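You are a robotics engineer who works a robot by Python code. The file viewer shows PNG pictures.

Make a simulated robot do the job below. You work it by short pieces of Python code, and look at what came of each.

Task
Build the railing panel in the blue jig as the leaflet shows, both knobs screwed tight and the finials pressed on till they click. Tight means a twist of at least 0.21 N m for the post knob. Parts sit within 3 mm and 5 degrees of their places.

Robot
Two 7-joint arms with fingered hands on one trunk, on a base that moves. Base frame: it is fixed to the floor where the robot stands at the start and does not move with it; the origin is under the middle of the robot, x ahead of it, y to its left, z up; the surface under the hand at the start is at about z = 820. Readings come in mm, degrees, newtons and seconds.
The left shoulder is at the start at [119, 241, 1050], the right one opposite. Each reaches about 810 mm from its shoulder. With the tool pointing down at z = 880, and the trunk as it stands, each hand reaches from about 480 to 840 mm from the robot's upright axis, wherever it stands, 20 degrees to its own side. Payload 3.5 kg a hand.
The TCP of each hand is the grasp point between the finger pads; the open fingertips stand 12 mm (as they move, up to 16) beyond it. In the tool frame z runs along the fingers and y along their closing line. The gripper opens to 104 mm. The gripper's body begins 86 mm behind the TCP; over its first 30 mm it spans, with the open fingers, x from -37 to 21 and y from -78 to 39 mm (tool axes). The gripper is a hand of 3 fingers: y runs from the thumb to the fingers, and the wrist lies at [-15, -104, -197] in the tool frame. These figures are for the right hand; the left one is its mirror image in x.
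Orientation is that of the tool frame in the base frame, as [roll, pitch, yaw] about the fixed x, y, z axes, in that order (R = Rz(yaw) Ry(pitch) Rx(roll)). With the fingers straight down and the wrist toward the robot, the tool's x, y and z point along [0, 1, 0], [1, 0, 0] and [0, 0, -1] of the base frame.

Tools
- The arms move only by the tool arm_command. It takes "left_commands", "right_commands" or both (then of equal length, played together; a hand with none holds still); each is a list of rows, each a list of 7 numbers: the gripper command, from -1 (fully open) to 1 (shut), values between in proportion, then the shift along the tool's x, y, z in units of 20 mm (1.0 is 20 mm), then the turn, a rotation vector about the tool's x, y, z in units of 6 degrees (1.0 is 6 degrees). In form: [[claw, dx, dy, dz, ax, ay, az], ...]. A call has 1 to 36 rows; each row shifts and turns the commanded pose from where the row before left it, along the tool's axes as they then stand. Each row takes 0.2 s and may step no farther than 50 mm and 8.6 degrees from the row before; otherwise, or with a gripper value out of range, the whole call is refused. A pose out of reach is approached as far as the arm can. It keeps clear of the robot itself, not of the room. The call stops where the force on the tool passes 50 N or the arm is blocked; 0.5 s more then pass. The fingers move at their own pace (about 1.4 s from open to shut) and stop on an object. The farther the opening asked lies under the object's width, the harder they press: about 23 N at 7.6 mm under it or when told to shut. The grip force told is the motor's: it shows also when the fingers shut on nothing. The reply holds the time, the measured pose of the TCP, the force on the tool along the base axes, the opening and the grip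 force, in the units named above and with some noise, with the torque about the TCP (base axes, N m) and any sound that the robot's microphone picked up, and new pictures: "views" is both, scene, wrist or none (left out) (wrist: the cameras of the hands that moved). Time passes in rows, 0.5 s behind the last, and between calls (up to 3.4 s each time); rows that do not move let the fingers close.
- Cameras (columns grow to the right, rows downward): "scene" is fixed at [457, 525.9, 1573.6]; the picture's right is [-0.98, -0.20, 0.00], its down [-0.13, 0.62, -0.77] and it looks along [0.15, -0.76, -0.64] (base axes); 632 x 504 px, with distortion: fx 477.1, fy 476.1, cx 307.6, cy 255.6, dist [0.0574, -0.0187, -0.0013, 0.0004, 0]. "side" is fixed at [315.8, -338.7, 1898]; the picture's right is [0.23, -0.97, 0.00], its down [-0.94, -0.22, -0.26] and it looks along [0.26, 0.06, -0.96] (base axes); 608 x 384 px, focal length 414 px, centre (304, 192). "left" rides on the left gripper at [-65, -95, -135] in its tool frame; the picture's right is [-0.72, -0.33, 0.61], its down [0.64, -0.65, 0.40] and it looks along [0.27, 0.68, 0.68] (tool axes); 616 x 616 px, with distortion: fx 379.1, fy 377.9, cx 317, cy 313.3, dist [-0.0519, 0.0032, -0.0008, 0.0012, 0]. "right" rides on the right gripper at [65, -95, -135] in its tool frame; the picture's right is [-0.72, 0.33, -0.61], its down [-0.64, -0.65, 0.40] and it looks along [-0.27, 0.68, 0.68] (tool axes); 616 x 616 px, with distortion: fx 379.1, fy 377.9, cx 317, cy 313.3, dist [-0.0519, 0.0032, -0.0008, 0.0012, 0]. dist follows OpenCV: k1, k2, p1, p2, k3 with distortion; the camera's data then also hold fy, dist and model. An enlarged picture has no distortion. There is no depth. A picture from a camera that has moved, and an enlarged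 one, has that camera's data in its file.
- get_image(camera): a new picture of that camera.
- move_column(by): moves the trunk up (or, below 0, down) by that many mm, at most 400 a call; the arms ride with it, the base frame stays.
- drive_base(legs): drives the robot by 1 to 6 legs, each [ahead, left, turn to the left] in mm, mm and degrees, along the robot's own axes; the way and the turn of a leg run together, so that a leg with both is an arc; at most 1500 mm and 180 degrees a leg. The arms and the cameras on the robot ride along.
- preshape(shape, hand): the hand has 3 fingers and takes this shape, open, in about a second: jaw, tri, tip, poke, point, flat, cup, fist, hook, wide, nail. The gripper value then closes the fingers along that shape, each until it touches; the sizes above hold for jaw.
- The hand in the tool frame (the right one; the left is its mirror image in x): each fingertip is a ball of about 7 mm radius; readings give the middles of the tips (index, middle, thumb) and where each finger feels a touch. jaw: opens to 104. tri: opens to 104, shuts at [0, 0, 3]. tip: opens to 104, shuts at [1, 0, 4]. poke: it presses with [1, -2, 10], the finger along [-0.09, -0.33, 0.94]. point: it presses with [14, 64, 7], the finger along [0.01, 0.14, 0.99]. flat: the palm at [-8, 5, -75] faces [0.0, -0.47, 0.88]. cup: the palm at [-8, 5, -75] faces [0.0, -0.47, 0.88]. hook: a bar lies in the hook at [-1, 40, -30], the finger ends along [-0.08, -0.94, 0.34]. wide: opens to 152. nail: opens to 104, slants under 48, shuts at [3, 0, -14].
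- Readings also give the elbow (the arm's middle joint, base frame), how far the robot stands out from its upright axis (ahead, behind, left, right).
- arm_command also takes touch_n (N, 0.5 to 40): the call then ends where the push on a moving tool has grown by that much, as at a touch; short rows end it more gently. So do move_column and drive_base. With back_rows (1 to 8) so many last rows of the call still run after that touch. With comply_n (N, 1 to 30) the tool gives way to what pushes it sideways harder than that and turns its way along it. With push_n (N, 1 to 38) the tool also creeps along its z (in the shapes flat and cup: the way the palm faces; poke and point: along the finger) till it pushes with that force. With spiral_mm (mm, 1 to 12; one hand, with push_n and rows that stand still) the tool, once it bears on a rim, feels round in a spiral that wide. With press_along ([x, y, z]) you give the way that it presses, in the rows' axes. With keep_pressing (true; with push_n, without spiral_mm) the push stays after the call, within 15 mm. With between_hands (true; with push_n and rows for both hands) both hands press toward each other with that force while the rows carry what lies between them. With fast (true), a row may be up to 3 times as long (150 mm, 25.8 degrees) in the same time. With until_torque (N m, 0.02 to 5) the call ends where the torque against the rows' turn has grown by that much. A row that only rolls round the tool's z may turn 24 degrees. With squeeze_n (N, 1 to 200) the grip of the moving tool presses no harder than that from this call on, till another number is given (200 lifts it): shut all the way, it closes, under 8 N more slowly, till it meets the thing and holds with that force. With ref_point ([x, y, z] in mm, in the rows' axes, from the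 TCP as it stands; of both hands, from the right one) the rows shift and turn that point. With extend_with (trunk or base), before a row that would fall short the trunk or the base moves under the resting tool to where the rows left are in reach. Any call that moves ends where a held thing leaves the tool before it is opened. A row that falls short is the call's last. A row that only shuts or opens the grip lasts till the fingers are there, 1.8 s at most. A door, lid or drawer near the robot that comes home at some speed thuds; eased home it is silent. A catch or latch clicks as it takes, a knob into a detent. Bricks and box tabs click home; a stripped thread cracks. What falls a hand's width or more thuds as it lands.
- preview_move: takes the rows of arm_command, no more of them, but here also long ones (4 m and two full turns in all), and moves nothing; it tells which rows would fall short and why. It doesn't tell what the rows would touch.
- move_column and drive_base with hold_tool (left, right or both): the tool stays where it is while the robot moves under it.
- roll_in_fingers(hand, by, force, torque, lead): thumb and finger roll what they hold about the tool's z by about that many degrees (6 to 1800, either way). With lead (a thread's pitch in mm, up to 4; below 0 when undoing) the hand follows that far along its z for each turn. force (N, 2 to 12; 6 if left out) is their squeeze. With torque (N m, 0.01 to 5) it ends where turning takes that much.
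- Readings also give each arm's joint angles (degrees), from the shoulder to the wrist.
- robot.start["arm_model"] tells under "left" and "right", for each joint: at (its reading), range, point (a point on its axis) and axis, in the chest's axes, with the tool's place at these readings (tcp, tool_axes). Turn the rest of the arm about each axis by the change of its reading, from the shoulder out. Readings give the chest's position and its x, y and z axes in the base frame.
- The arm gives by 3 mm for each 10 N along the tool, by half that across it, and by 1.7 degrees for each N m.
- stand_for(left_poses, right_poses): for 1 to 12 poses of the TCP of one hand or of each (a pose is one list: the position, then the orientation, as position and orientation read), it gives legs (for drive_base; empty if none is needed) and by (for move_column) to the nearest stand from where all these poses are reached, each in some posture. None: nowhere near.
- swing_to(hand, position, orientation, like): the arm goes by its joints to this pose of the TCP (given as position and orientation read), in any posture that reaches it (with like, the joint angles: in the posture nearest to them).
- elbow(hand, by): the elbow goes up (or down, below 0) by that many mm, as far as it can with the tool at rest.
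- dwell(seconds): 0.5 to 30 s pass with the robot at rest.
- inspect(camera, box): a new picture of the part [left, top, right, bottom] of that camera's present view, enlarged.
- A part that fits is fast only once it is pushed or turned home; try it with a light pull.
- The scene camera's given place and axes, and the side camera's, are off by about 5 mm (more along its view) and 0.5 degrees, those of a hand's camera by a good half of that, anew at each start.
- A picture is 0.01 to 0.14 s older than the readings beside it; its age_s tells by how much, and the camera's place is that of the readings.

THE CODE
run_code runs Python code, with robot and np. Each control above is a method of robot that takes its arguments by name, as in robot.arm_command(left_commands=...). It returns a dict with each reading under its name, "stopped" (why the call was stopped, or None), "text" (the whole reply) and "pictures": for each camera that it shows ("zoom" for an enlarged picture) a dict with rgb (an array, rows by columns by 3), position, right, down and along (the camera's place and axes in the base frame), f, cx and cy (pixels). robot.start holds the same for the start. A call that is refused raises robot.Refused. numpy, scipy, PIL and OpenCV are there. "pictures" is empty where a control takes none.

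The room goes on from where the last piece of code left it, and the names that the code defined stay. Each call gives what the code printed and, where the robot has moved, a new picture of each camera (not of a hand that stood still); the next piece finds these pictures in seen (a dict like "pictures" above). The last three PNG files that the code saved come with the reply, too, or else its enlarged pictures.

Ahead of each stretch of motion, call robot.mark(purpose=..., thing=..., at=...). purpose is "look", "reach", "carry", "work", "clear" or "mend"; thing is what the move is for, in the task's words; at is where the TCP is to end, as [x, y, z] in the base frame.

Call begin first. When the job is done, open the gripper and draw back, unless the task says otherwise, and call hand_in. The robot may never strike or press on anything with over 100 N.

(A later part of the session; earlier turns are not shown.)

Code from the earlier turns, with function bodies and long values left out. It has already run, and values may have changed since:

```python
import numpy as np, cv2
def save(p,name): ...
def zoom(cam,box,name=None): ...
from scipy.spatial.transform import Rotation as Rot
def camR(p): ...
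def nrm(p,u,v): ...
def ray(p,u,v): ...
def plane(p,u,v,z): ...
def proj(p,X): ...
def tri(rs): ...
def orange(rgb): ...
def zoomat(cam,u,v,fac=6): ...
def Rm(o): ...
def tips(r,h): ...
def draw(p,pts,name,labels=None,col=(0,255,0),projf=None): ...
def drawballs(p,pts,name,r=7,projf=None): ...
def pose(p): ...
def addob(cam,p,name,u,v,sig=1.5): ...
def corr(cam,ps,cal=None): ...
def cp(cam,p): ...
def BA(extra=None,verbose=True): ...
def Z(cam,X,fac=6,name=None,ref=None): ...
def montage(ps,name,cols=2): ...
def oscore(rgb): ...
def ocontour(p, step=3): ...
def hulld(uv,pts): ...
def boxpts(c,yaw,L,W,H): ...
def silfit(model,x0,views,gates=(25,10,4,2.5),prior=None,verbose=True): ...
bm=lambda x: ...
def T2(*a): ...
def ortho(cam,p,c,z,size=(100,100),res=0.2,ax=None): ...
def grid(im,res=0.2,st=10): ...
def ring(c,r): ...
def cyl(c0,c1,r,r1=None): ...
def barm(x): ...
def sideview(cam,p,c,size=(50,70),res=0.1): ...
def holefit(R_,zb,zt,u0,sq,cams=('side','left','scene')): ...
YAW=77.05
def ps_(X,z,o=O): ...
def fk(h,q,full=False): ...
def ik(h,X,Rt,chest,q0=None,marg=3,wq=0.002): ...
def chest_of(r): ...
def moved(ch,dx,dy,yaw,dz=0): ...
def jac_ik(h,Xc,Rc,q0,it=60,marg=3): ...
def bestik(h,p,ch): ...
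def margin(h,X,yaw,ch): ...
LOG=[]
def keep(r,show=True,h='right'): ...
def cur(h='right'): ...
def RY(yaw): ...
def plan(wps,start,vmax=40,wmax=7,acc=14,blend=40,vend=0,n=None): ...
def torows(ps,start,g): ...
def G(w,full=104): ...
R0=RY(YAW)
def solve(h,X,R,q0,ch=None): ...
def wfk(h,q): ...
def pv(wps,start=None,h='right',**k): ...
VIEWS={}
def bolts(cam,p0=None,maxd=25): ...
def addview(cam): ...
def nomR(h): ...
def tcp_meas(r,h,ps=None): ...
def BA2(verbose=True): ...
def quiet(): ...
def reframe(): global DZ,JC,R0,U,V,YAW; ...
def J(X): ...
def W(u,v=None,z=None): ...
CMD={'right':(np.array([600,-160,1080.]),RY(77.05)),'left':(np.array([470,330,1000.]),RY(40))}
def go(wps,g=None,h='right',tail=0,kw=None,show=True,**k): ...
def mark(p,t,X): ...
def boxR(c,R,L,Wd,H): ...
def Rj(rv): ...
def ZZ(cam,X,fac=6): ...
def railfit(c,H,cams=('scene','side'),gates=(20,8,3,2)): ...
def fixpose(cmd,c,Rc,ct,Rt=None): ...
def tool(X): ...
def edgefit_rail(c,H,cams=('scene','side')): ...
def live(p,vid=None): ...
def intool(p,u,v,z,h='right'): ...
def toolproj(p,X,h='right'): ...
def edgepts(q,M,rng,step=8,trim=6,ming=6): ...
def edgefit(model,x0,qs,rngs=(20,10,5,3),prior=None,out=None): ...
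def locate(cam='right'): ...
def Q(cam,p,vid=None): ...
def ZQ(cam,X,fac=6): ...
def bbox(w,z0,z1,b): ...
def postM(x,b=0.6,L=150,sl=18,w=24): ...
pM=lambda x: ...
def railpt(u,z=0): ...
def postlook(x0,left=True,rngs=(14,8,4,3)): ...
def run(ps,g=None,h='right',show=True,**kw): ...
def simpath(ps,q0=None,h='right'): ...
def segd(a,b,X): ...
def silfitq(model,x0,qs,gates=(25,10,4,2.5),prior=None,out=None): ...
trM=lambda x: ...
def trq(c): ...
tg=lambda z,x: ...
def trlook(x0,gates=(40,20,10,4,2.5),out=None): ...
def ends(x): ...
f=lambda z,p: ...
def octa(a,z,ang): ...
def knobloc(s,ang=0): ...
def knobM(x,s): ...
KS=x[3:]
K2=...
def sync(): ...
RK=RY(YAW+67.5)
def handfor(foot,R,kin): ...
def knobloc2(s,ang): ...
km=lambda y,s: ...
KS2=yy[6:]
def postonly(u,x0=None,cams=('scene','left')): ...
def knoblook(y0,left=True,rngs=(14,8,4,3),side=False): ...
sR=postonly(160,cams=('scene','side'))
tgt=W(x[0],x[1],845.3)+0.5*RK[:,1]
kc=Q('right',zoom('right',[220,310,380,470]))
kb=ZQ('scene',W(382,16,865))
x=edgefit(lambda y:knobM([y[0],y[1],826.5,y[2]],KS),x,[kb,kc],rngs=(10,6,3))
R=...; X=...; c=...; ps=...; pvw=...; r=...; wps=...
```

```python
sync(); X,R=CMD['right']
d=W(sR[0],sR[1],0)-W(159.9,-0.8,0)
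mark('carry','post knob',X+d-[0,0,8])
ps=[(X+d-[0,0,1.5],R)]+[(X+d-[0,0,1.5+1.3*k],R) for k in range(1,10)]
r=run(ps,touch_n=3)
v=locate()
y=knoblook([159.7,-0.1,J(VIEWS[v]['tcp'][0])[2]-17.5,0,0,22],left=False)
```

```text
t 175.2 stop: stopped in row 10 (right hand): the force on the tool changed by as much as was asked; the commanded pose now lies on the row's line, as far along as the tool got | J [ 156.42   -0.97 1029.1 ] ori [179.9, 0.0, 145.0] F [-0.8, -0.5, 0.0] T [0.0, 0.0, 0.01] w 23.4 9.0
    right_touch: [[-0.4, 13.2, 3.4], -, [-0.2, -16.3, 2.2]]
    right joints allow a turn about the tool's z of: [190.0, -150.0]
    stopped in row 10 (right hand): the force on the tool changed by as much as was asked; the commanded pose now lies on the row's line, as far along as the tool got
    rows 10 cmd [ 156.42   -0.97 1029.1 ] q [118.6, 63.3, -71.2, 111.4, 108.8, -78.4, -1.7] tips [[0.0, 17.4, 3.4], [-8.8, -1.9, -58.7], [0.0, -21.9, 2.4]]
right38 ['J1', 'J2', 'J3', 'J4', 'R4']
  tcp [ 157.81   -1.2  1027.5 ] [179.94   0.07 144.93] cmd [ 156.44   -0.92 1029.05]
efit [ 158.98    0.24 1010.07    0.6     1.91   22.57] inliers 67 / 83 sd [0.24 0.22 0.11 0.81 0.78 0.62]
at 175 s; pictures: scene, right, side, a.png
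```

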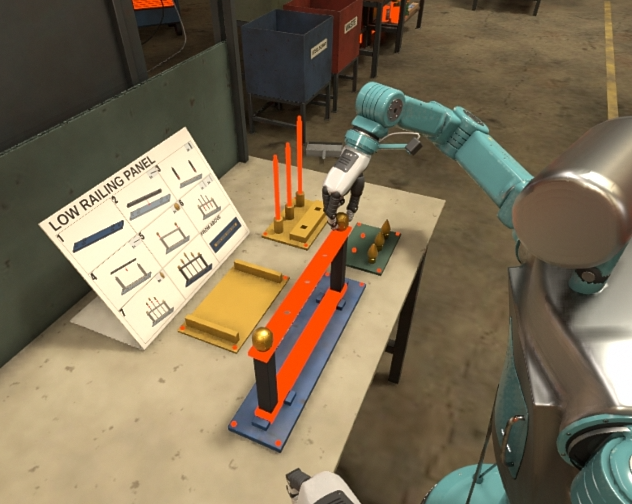

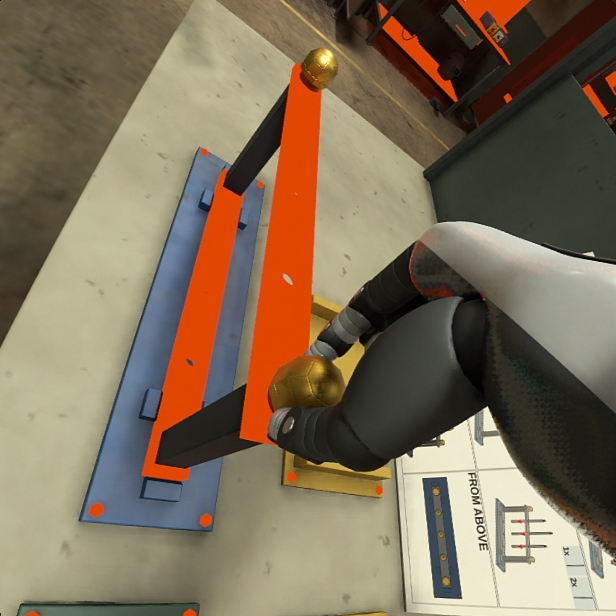

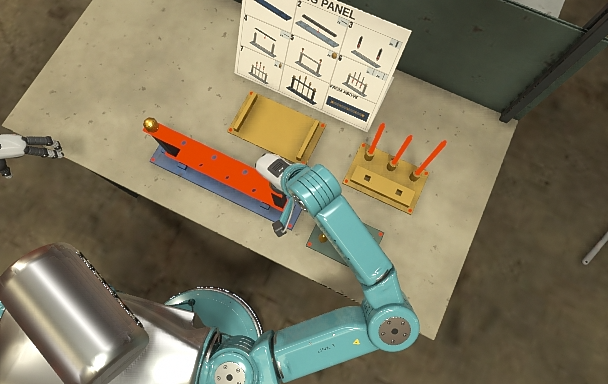

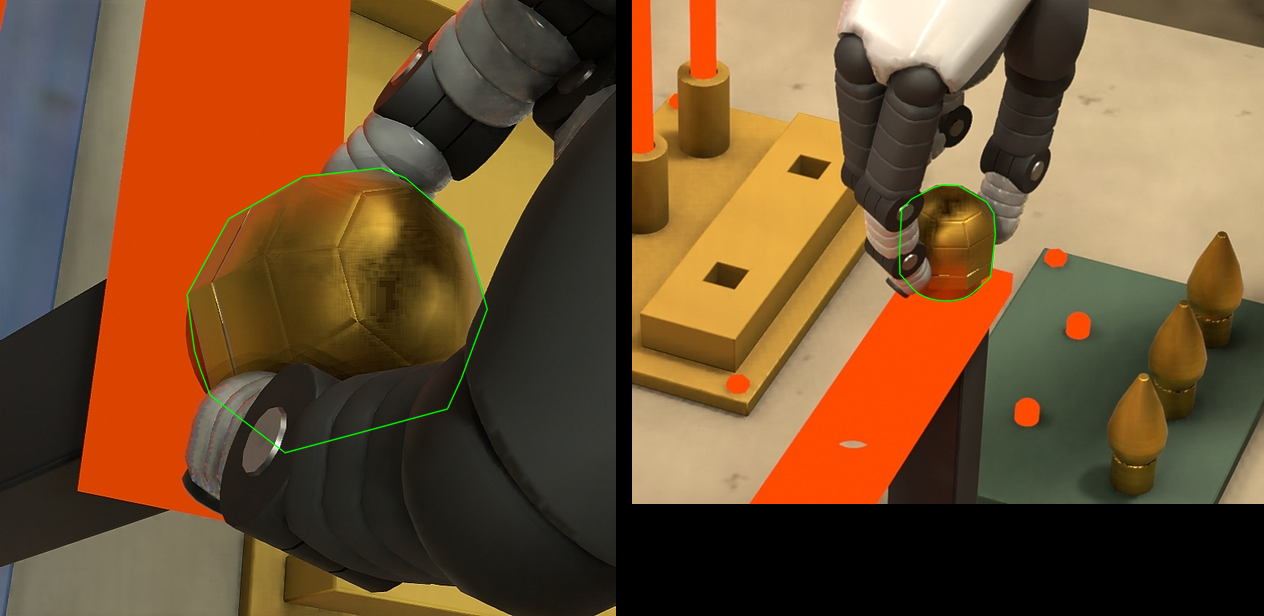

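```python
mark('work','post knob',W(158,-1,1025))
r=keep(robot.roll_in_fingers(hand='right',by=360,force=6,torque=0.28,lead=2.5)); print(r['right_fingertips'])
v=locate()
for a0 in (5,27): y=knoblook([159.7,-0.1,1007.6,0,0,a0],left=False)
```

```text
t 195.7 stop: None | J [ 156.85   -0.93 1025.85] ori [179.9, 0.0, 145.0] F [-0.2, 0.0, -0.5] T [0.02, 0.05, 0.01] w 28.5 0.1
    fingers rolled: 358.0
    strokes: 10
[[7.2, 20.4, 4.3], [-9.2, -2.8, -51.8], [-7.4, -24.4, 2.5]]
right39 ['J1', 'J2', 'J3', 'J4', 'R4']
  tcp [ 158.02   -1.14 1025.18] [179.94   0.07 144.94] cmd [ 156.37   -0.92 1029.05]
efit [ 160.18   -1.41 1007.88   -4.48   -2.65   18.23] inliers 64 / 90 sd [0.13 0.15 0.14 0.54 0.52 0.77]
efit [ 160.14   -1.37 1007.81   -4.55   -2.7    17.95] inliers 63 / 87 sd [0.14 0.16 0.15 0.57 0.55 0.76]
at 196 s; pictures: scene, right, side, a.png
```

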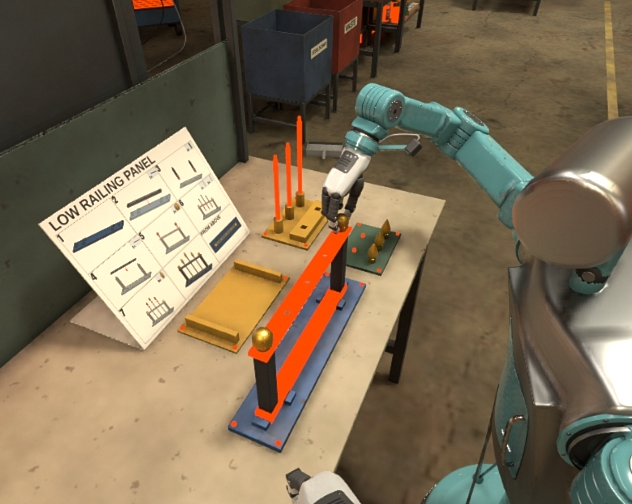

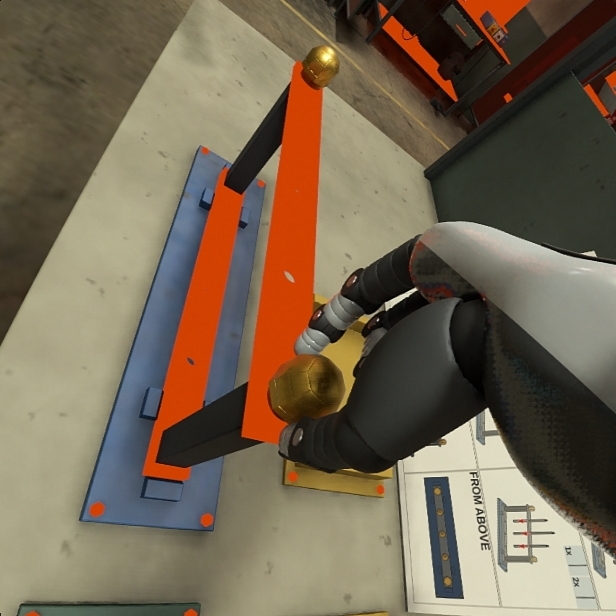

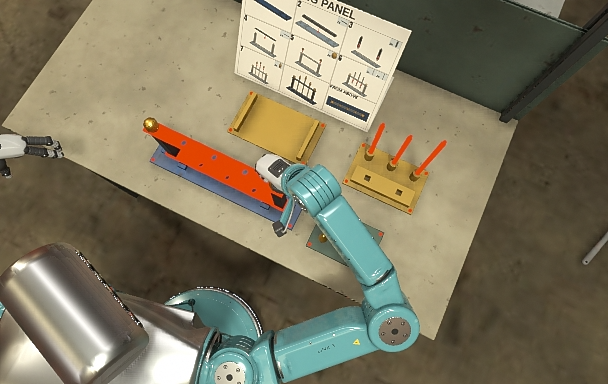

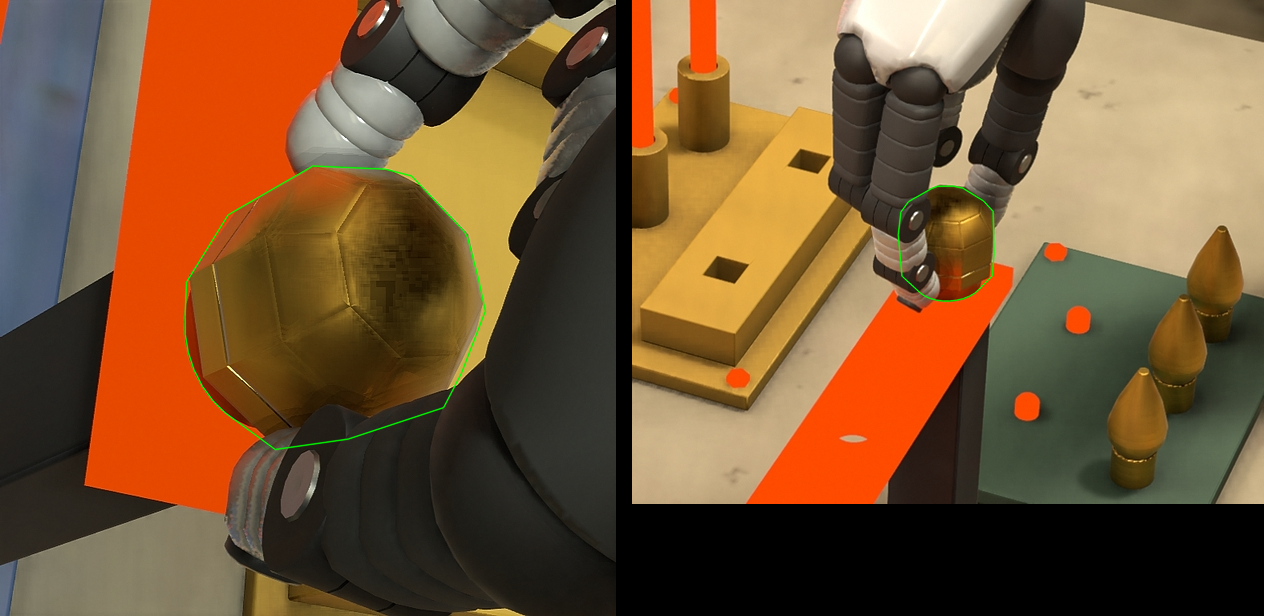

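```python
sync(); X,R=CMD['right']
t=W(159.7,-0.1,J(X)[2])
mark('work','post knob',t-[0,0,3.2])
r=go([(t,R)],n=1,g=G(37),show=False)
r=keep(robot.roll_in_fingers(hand='right',by=720,force=6,torque=0.28,lead=2.5)); print(r['right_fingertips'],r['right_joint angles'])
v=locate()
for a0 in (5,27): y=knoblook([159.7,-0.1,1004.5,0,0,a0],left=False)
```

```text
t 257.6 stop: None | J [ 164.74   -6.08 1019.85] ori [179.8, -0.3, 36.9] F [-1.1, 1.6, 0.9] T [0.0, 0.01, 0.02] w 28.6 0.1
    left_mean force: [0.03, -0.06, 0.12]
    right_mean force: [-0.87, 0.62, 0.01]
    right_touch: [-, -, [3.3, -9.7, 1.9]]
    fingers rolled: 720.0
    strokes: 18
[[0.1, 22.6, 3.8], [-9.1, -1.8, -56.5], [0.9, -16.5, 2.7]] [140.1, 41.4, -95.5, 119.3, 90.0, -115.2, 122.8]
right40 ['J4', 'R4', 'S1', 'S2', 'G2', 'G4']
  tcp [ 165.13   -7.34 1019.82] [179.84  -0.28  36.97] cmd [ 159.66   -0.06 1025.2 ]
efit [ 158.99    0.93 1003.32   -2.99    6.73   23.31] inliers 75 / 100 sd [0.17 0.13 0.21 0.38 0.54 0.53]
efit [ 160.13    1.55 1003.49   -0.08    0.98   23.73] inliers 75 / 101 sd [0.28 0.15 0.24 0.61 1.09 0.51]
at 259 s; pictures: scene, right, side, a.png
```

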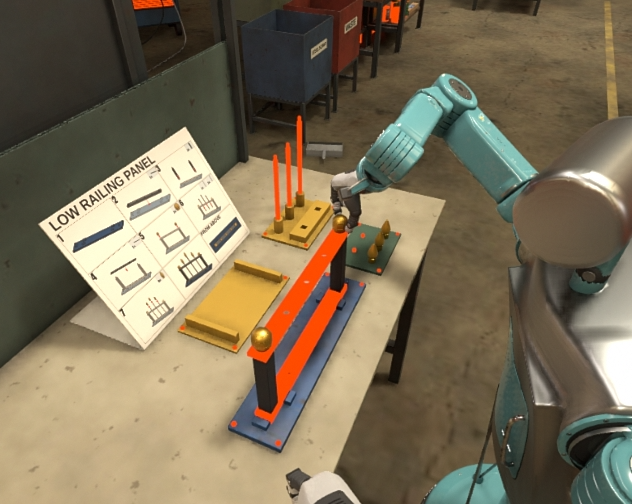

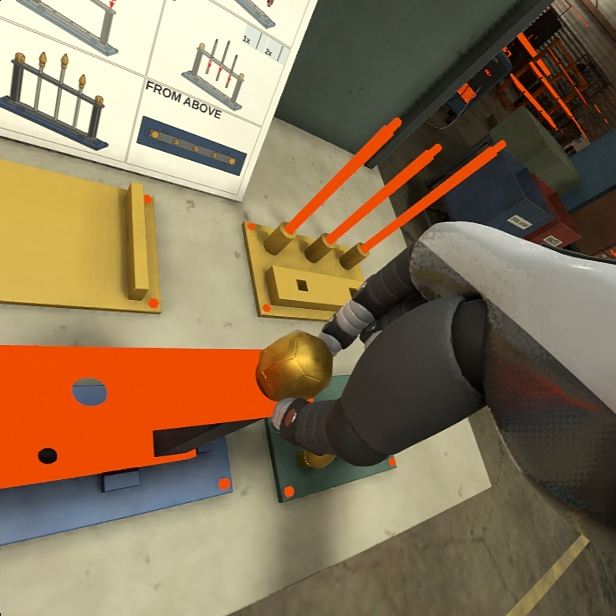

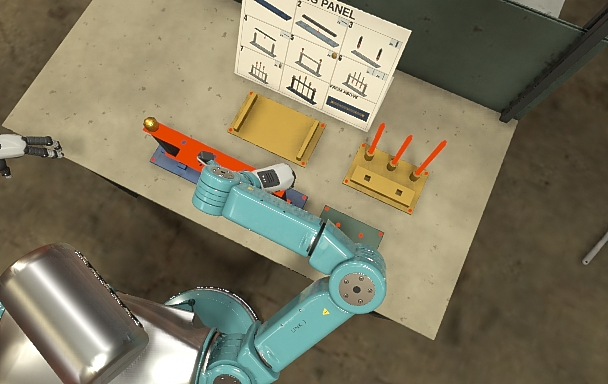

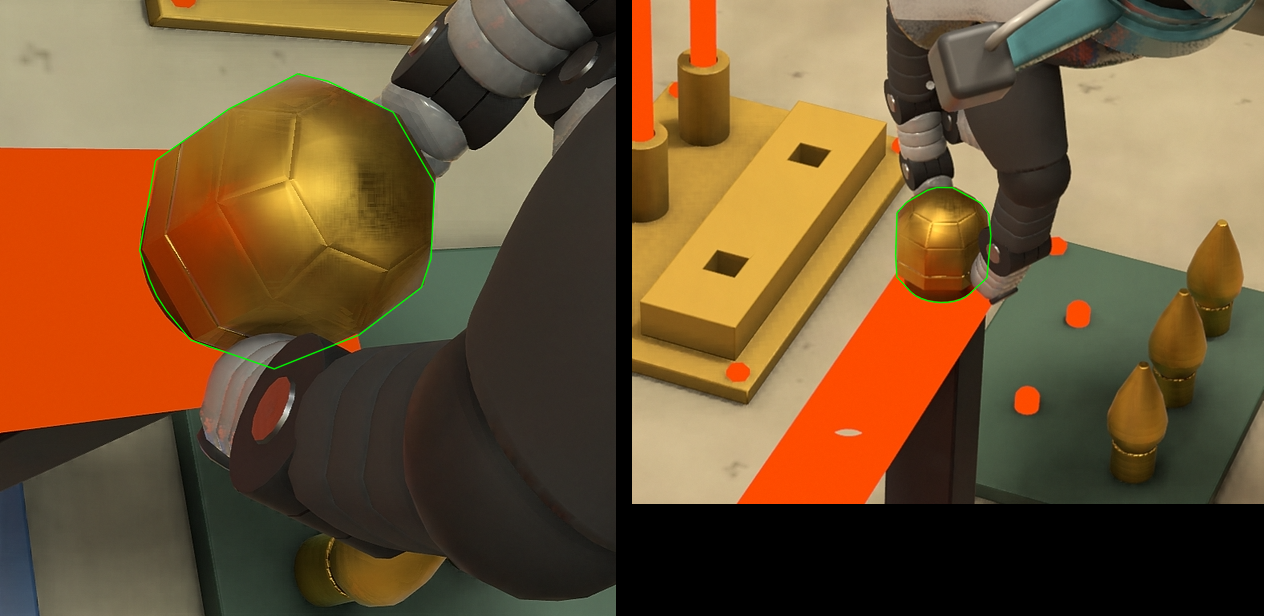

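```python
print(LOG[-1]['text'])
sR2=postonly(160,cams=('scene',)); 
locate('left'); sL2=postonly(-160,cams=('scene','left','side'))
qs=[ZQ('scene',W(-150,0,1000)),ZQ('scene',W(0,0,1000)),ZQ('scene',W(130,0,1000)),ZQ('side',W(-110,0,1000)),Q('right',zoom('right',[0,260,300,560]))]
x=silfitq(trM,[0,0,1000.7,0,0,0],qs,gates=(12,6,3,2)); print(ends(x))
RAIL2,vs=edgefit_rail([0,0,838.5],16)
montage([qs[2],zoom('right',[230,300,350,420])],'a.png')
```

```text
time_s: 257.6
left_position: [469.4, 328.9, 997.4]
left_orientation: [179.9, 0.1, 40.1]
left_force: [0.2, 0.4, -0.1]
left_mean force: [0.03, -0.06, 0.12]
left_torque: [-0.01, 0.0, 0.0]
left_width: 103.6
left_gripper_force: 0.0
left_shape: jaw
left_fingertips: [[-6.4, 58.2, 2.6], [11.2, 59.2, 4.5], [0.3, -58.4, 2.4]]
left_joint angles: [109.6, 89.1, -63.5, 121.3, 115.4, -79.4, -12.8]
left_elbow: [196.3, 541.7, 1070.8]
right_position: [533.5, -228.5, 1021.1]
right_orientation: [179.8, -0.3, 36.9]
right_force: [-1.1, 1.6, 0.9]
right_mean force: [-0.87, 0.62, 0.01]
right_torque: [0.0, 0.01, 0.02]
right_width: 28.6
right_gripper_force: 0.1
right_shape: tip
right_fingertips: [[0.1, 22.6, 3.8], [-9.1, -1.8, -56.5], [0.9, -16.5, 2.7]]
right_touch: [-, -, [3.3, -9.7, 1.9]]
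right_joint angles: [140.1, 41.4, -95.5, 119.3, 90.0, -115.2, 122.8]
right_elbow: [372.0, -419.6, 1188.4]
trunk travel left (down, up): [-154.0, 600.0]
robot x, y, heading: [50.5, -2.5, -0.0]
stands out: [523.0, 240.0, 605.0, 481.0]
chest position: [148.4, -0.5, 1059.6]
chest axes: [[0.962, -0.0001, -0.2731], [0.0001, 1.0, -0.0001], [0.2731, 0.0001, 0.962]]
fingers rolled: 720.0
strokes: 18
efit [159.11  -0.23  -0.67   0.53  -0.94] inliers 131 / 137 sd [0.19 0.09 0.1  0.25 0.35]
stud [ 160.67    1.72 1013.58]
left41 ['J1', 'J2', 'R4', 'S1', 'S2']
  tcp [-365.04 -191.71  997.13] [-179.98    0.04   39.96] cmd [-365.48 -192.78  998.77]
efit [-160.64    0.1    -0.65    0.17   -0.66] inliers 464 / 474 sd [0.05 0.05 0.05 0.04 0.24]
stud [-160.14    2.   1013.59]
sfit [  -1.17    0.31 1001.17   -1.61   -0.21   -0.23] rms 0.23 [230, 328, 200, 209] sd [0.12 0.11 0.26 0.23 0.11 0.05]
[array([-161.15,    0.83,  996.58]), array([158.84,  -0.43, 997.77])]
fit [ -0.56  -0.19 838.61  -0.1 ] rms 0.28 [120, 299, 162, 78, 48, 12]
at 259 s; pictures: a.png
```

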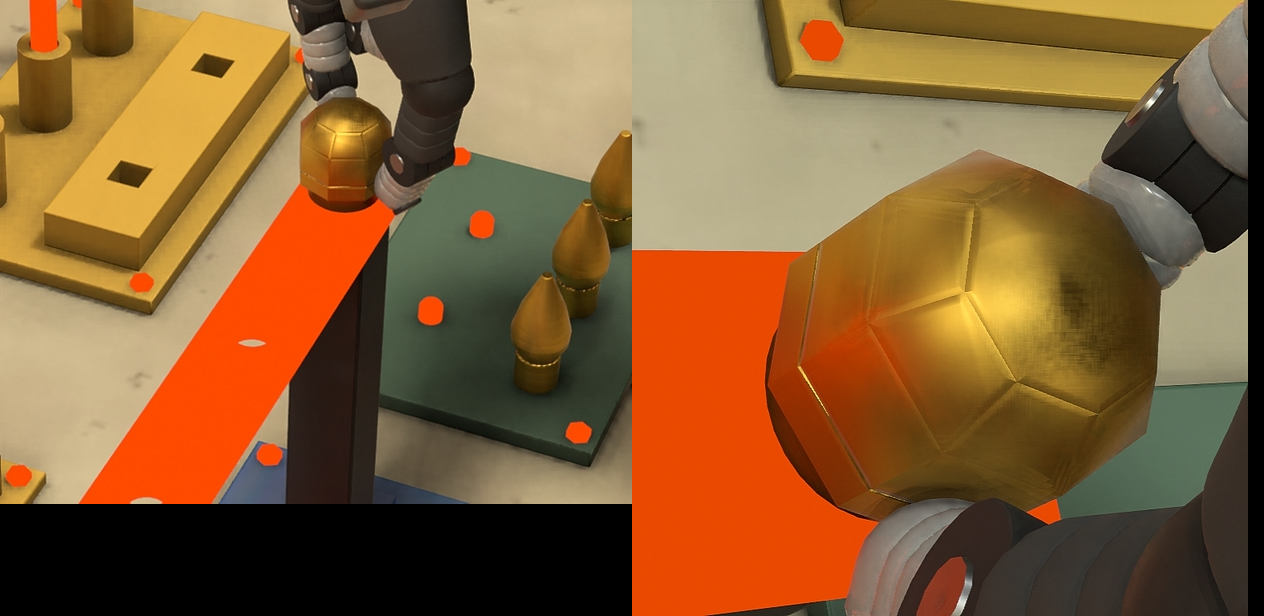

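```python
sync(); X,R=CMD['right']
RT=RY(YAW+23.5); t=W(159.5,-0.1,1023)
mark('mend','post knob',t)
ps=[(X,R)]+plan([(t,RY(42)),(t,RT)],(X,R),blend=3,vmax=20,wmax=8,acc=12)
r=run(ps,g=G(54))
v=locate()
def knobz(c,a0,qs):
    return edgefit(lambda y:km([y[0],y[1],y[2],0,0,y[3]],KS2),[*c,a0],qs,rngs=(12,6,3),out='a.png')
yL=knobz([-160,0,1004.4],17,[ZQ('scene',W(-160,0,1017)),ZQ('side',W(-160,0,1017)),ZQ('left',W(-160,0,1017))])
yR=knobz([159.7,0,1004],23,[Q('right',zoom('right',[220,310,380,470])),ZQ('scene',W(160,0,1017)),ZQ('side',W(160,0,1017))])
```

```text
t 261.9 stop: None | J [ 158.05    0.13 1024.37] ori [-179.9, 0.2, 100.1] F [0.3, 0.8, -0.1] T [0.01, 0.0, 0.01] w 53.7 0.1
    right joints allow a turn about the tool's z of: [150.0, -190.0]
    rows 11 cmd [ 159.5   -0.1 1023. ] q [140.1, 61.5, -93.0, 124.6, 89.0, -81.2, 54.7] tips [[-0.1, 33.9, 3.8], [-8.5, -4.2, -46.7], [-0.2, -34.6, 3.3]]
right42 ['J1', 'J3', 'J4', 'G1']
  tcp [ 159.62   -0.49 1023.58] [-179.92    0.12   99.77] cmd [ 159.5    -0.11 1022.99]
efit [-160.49    0.   1004.62   15.78] inliers 91 / 135 sd [0.08 0.11 0.07 0.52]
efit [ 159.61    0.21 1004.16   23.93] inliers 77 / 122 sd [0.03 0.09 0.12 0.43]
at 262 s; pictures: scene, right, side, a.png
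```

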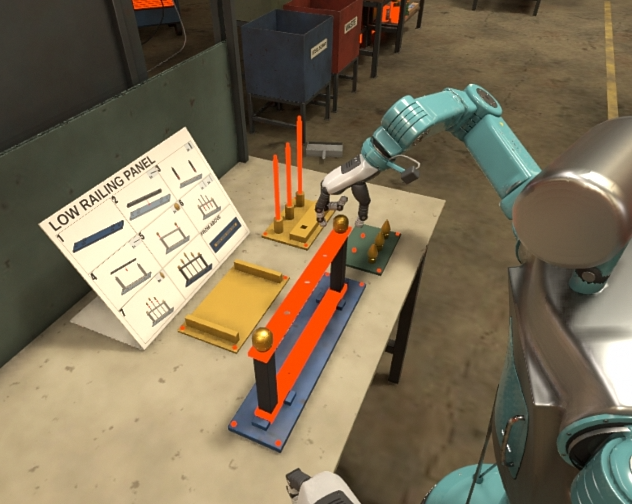

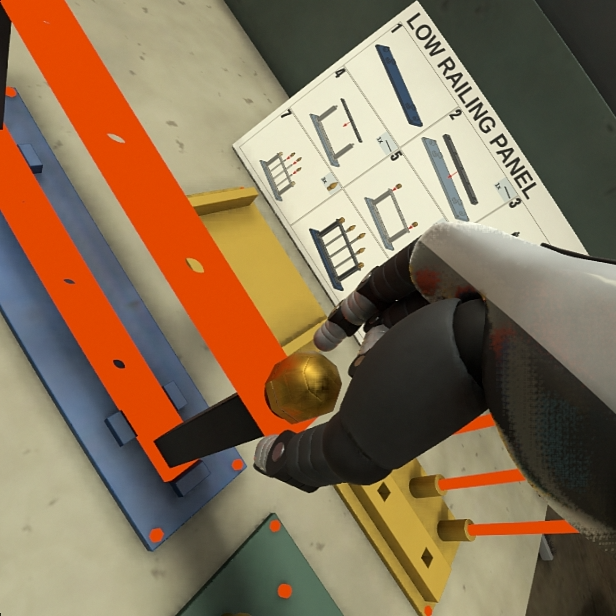

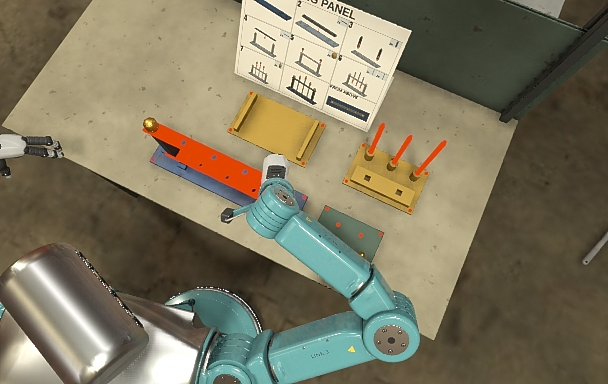

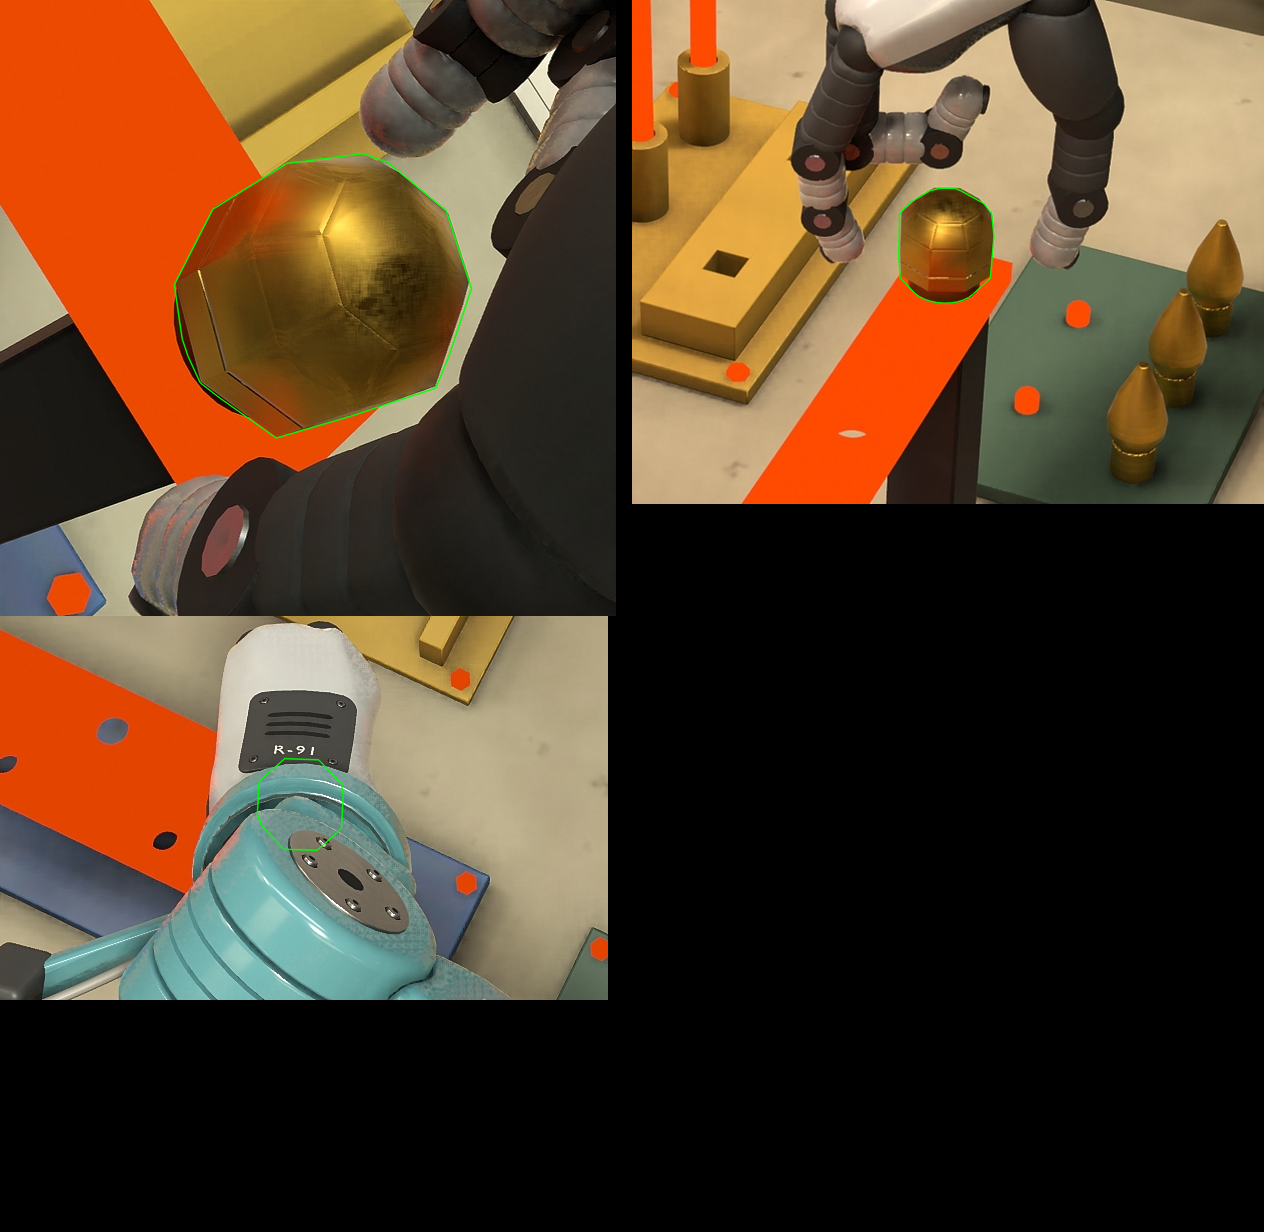

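```python
sync(); X,R=CMD['right']
t=W(159.65,0.2,1022.6)
mark('work','post knob',t)
r=run([(t,R),(t,R)],g=[G(40),1],squeeze_n=200)
def turnrows(n,step):
    X,R=CMD['right']; return [(X,Rot.from_euler('z',-step*(k+1),degrees=True).as_matrix()@R) for k in range(n)]
r=run(turnrows(14,2.5),g=1,until_torque=0.27)
v=locate()
yR2=knobz([159.7,0,1004],20,[Q('right',zoom('right',[220,310,380,470])),ZQ('scene',W(160,0,1017))])
```

```text
t 263.6 stop: None | J [ 158.4     3.07 1022.26] ori [180.0, 0.2, 100.0] F [-1.4, 0.0, -0.5] T [-0.01, -0.04, 0.04] w 23.1 23.0
    right_touch: [[-0.3, 14.1, 3.6], -, [-0.4, -16.6, 3.6]]
    right joints allow a turn about the tool's z of: [150.0, -190.0]
    rows 2 cmd [ 159.65    0.2  1022.6 ] q [139.9, 61.5, -93.1, 124.6, 88.7, -81.0, 54.8] tips [[0.2, 19.0, 3.8], [-8.8, -4.0, -50.7], [-0.5, -20.2, 3.1]]
t 266.2 stop: stopped in row 10 (right hand): the torque grew by the amount asked; the commanded pose is now the measured one | J [ 158.06    3.2  1022.16] ori [180.0, -0.1, 78.9] F [0.2, -1.1, 0.3] T [0.01, -0.02, 0.42] w 21.0 22.8
    right_touch: [[0.7, 13.7, 3.6], -, [-1.9, -16.2, 2.6]]
    right joints allow a turn about the tool's z of: [130.0, -210.0]
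    stopped in row 10 (right hand): the torque grew by the amount asked; the commanded pose is now the measured one
    rows 14 cmd [ 158.06    3.2  1022.16] q [141.4, 55.0, -94.3, 125.6, 84.4, -92.4, 79.7] tips [[2.1, 17.6, 3.8], [-9.0, -3.3, -59.2], [-4.0, -19.9, 3.0]]
right43 ['J4', 'S1', 'S4', 'G1', 'G2', 'G3']
  tcp [ 159.      0.81 1022.19] [-179.94   -0.09   78.92] cmd [ 158.04    3.18 1022.17]
efit [ 159.38   -0.45 1004.51   18.2 ] inliers 63 / 89 sd [0.09 0.15 0.18 0.55]
at 266 s; pictures: scene, right, side, a.png
```

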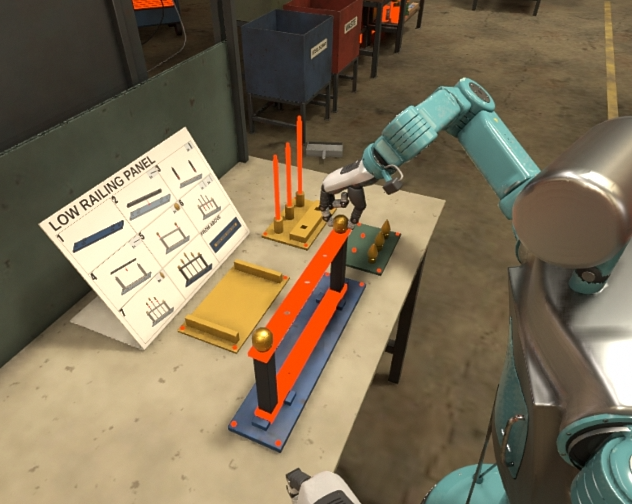

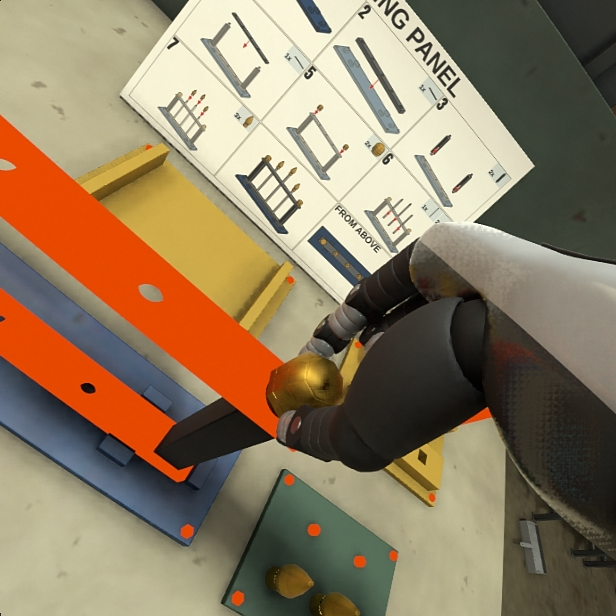

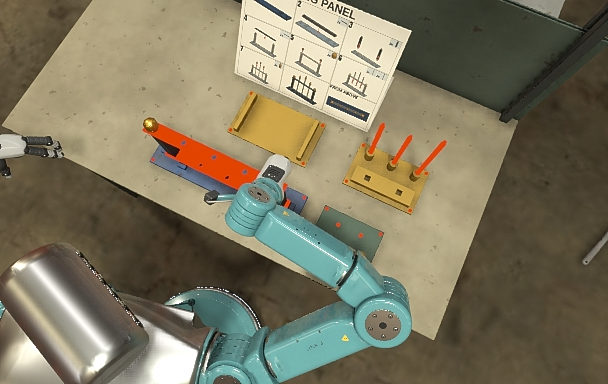

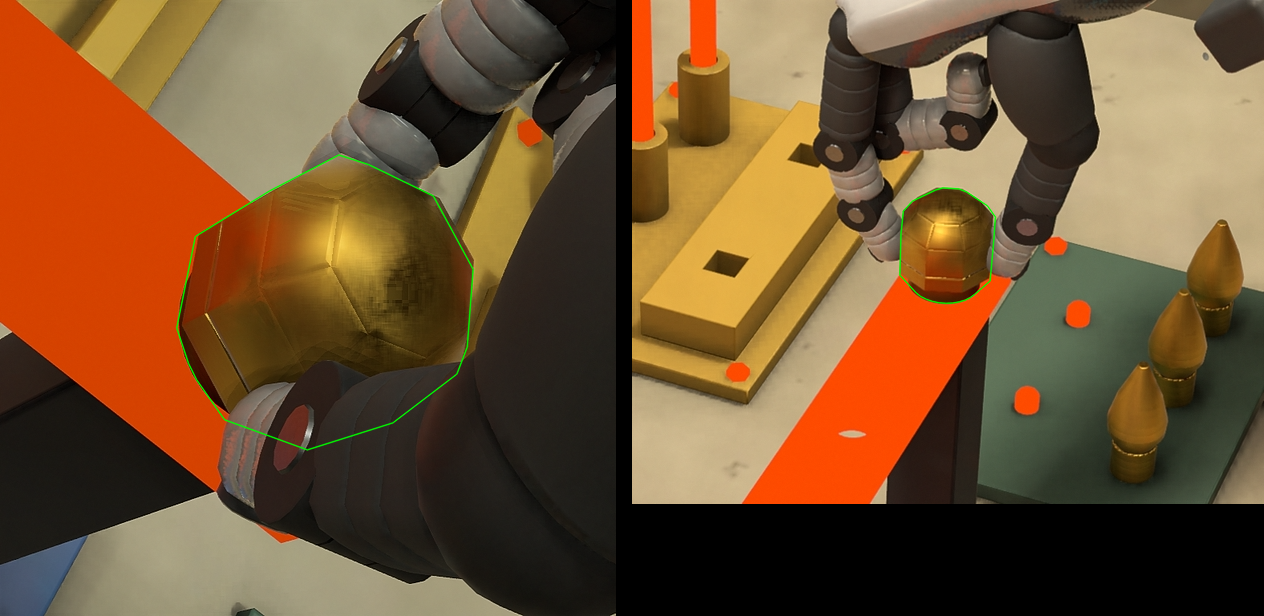

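```python
def barloc(L,sl=13,r=5.95): # along z from the foot
    return [cyl([0,0,1.2],[0,0,L-sl],r), np.vstack([cyl([0,0,L-sl-1],[0,0,L-1.5],4),ring([0,0,L],2.6)])]
def barM(x,L):  # x: top point (jig), lean about u and v
    R=Rj([x[3],x[4],0]); t=W(x[:3]); return [t+(P-[0,0,L])@R.T for P in barloc(L)]
BT={}
for k,t0 in (('b1',[314,222.3,1045]),('b2',[380,222.3,1045]),('b3',[446,222.3,1085])):
    qs=[ZQ('scene',W(t0[0],t0[1],1020)),ZQ('scene',W(t0[0],t0[1],910)),ZQ('side',W(t0[0],t0[1],980),5)]
    BT[k]=silfitq(lambda x:barM(x,t0[2]-870),[*t0,0,0],qs,gates=(6,3,1.5))
sync(); X,R=CMD['right']; c=J(X)
mark('clear','post knob',W(c[0],c[1],1062))
r=go([],g=G(50),tail=1,show=False)
b=BT['b1']
wps=[(W(c[0],c[1],1078),R),(W(b[0],b[1],1085),R0),(W(b[0],b[1],1027),R0)]
mark('reach','short bar',wps[-1][0])
r=go(wps,blend=[18,22],vmax=38,acc=9,g=lambda n:[G(50)]*4+[G(34)]*(n-4))
v=locate()
qs=[ZQ('scene',W(b[0],b[1],1030)),Q('right',zoom('right',[220,300,380,460])),Q('right',zoom('right',[130,370,250,490]))]
x=silfitq(lambda x:barM(x,175),b,qs,gates=(8,4,2),out='a.png')
```

```text
sfit [ 313.93  222.22 1044.47   -0.05   -0.02] rms 0.24 [206, 219, 101] sd [0.1  0.07 0.18 0.05 0.06]
sfit [ 379.93  222.15 1044.47   -0.08   -0.01] rms 0.24 [205, 217, 97] sd [0.11 0.07 0.18 0.05 0.07]
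sfit [ 445.88  222.06 1084.62   -0.06   -0.01] rms 0.23 [268, 216, 115] sd [0.1  0.08 0.16 0.04 0.05]
t 270.7 stop: None | J [ 313.63  222.19 1027.97] ori [179.9, 0.0, 76.8] F [0.7, 0.7, -0.3] T [0.03, 0.01, -0.04] w 34.2 0.0
    right joints allow a turn about the tool's z of: [80.0, -50.0]
    rows 14 cmd [ 313.93  222.22 1027.  ] q [129.7, 53.0, -94.8, 68.9, 80.3, -75.8, 29.1] tips [[0.4, 23.7, 4.3], [-8.5, -4.2, -46.9], [1.0, -24.6, 2.6]]
right44 ['S1', 'S2']
  tcp [ 316.04  221.13 1028.41] [179.9    0.08  76.87] cmd [ 313.99  222.18 1026.98]
sfit [ 314.04  222.27 1044.25   -0.2     0.1 ] rms 0.33 [193, 296, 236] sd [0.06 0.09 0.11 0.07 0.05]
at 271 s; pictures: scene, right, side, a.png
```

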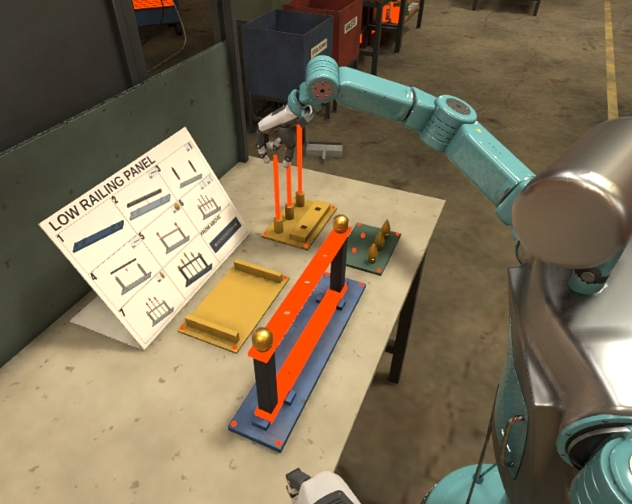

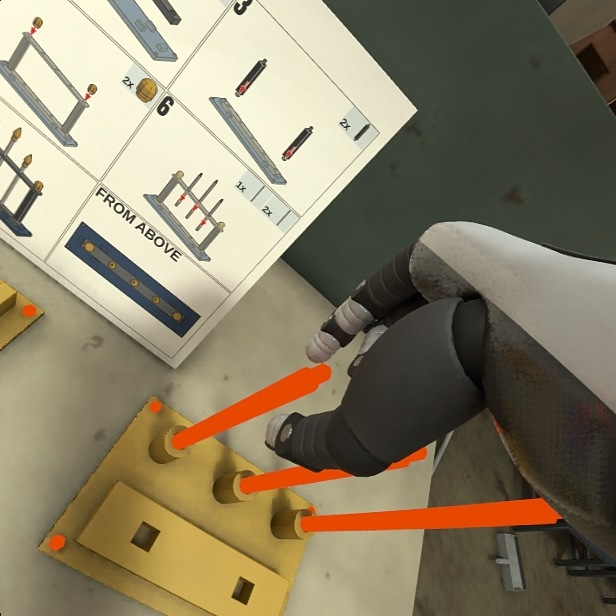

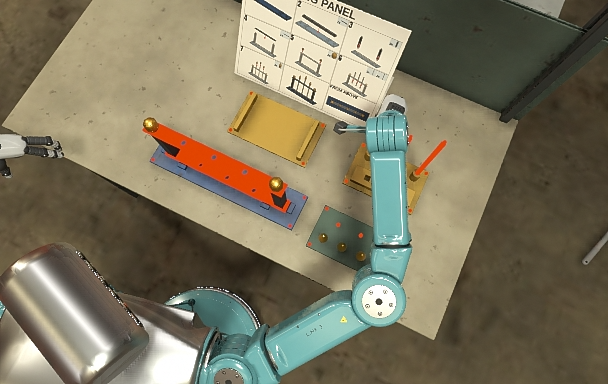

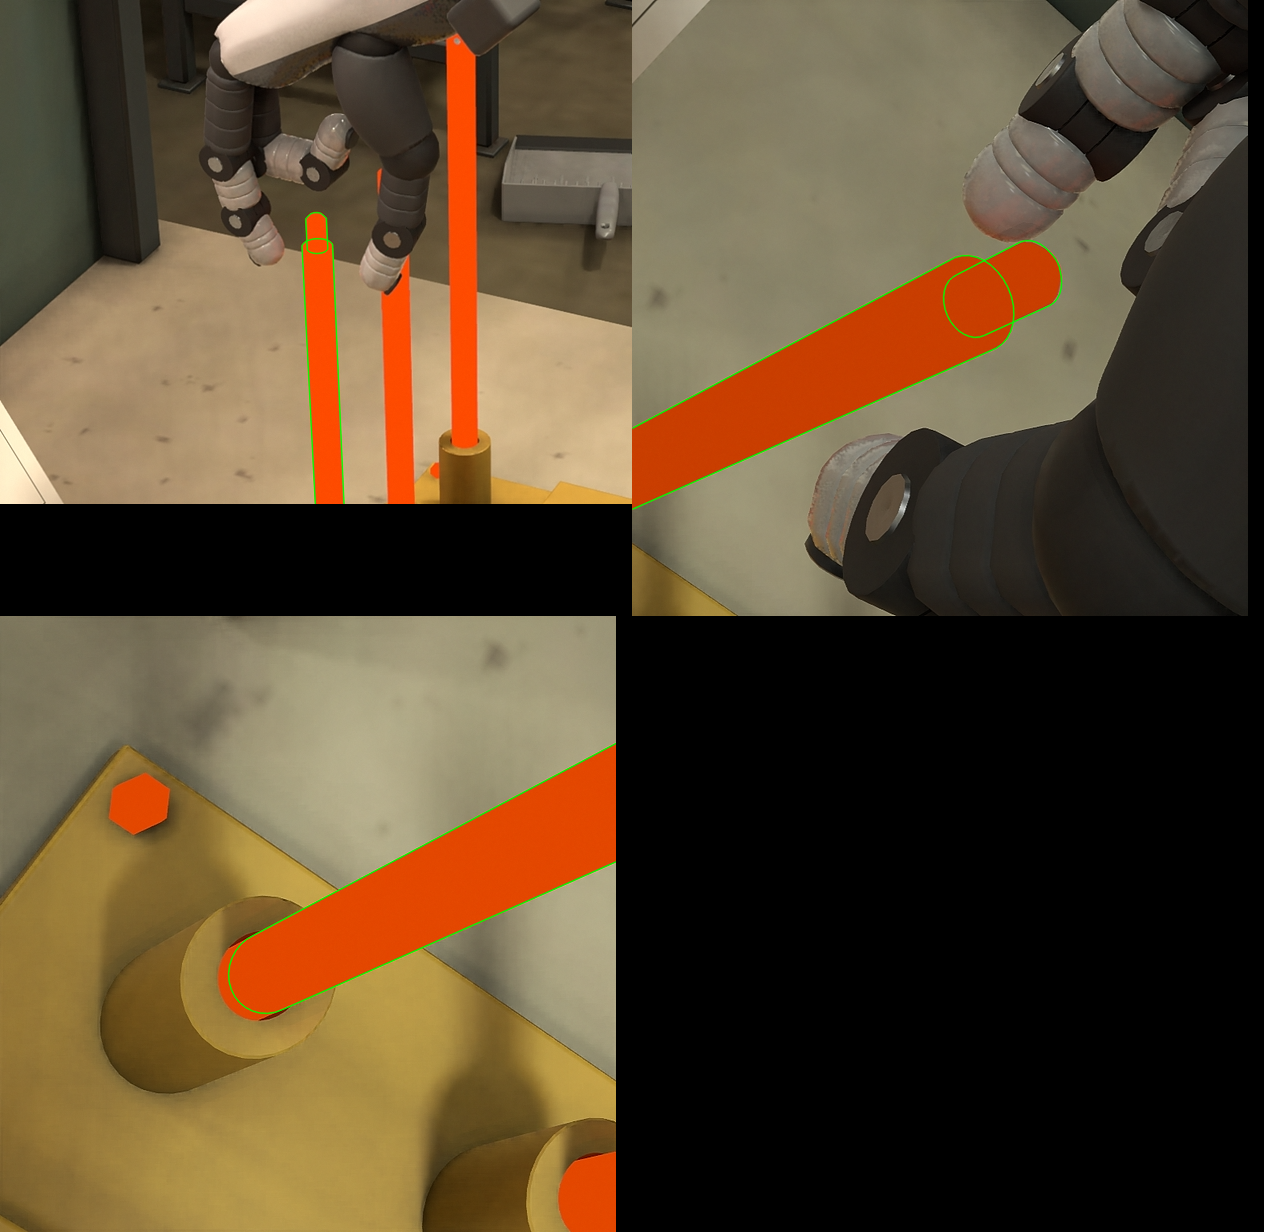

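```python
sync()
t=W(x[0]+0.5,x[1]+0.7,1027.3)
mark('reach','short bar',t)
r=run([(t,R0)]*3,g=[G(34),G(30),1],squeeze_n=7.5)
v=locate()
qs=[ZQ('scene',W(b[0],b[1],1030)),Q('right',zoom('right',[220,300,380,460])),Q('right',zoom('right',[130,370,250,490]))]
x=silfitq(lambda x:barM(x,175),b,qs,gates=(20,8,4,2),out='a.png')
```

```text
t 273.1 stop: None | J [ 313.46  224.05 1026.65] ori [179.9, 0.0, 76.8] F [0.3, -0.9, -0.1] T [-0.01, -0.04, 0.01] w 8.7 3.3
    left_mean force: [-0.14, 0.02, 0.06]
    right_mean force: [0.13, -0.02, 0.01]
    right_touch: [[2.1, 3.2, 4.1], -, [1.1, -7.7, 3.2]]
    right joints allow a turn about the tool's z of: [80.0, -50.0]
    rows 3 cmd [ 314.54  222.97 1027.3 ] q [129.5, 52.7, -94.8, 68.4, 80.3, -75.6, 29.0] tips [[0.8, 8.9, 3.9], [-8.8, -4.2, -50.9], [0.6, -12.4, 3.5]]
right45 ['S1', 'S2']
  tcp [ 314.96  223.02 1025.9 ] [179.95   0.02  76.87] cmd [ 314.54  222.96 1027.29]
sfit [ 313.74  222.01 1043.94   -0.52    0.27] rms 0.49 [183, 244, 269] sd [0.06 0.09 0.11 0.03 0.02]
at 273 s; pictures: scene, right, side, a.png
```

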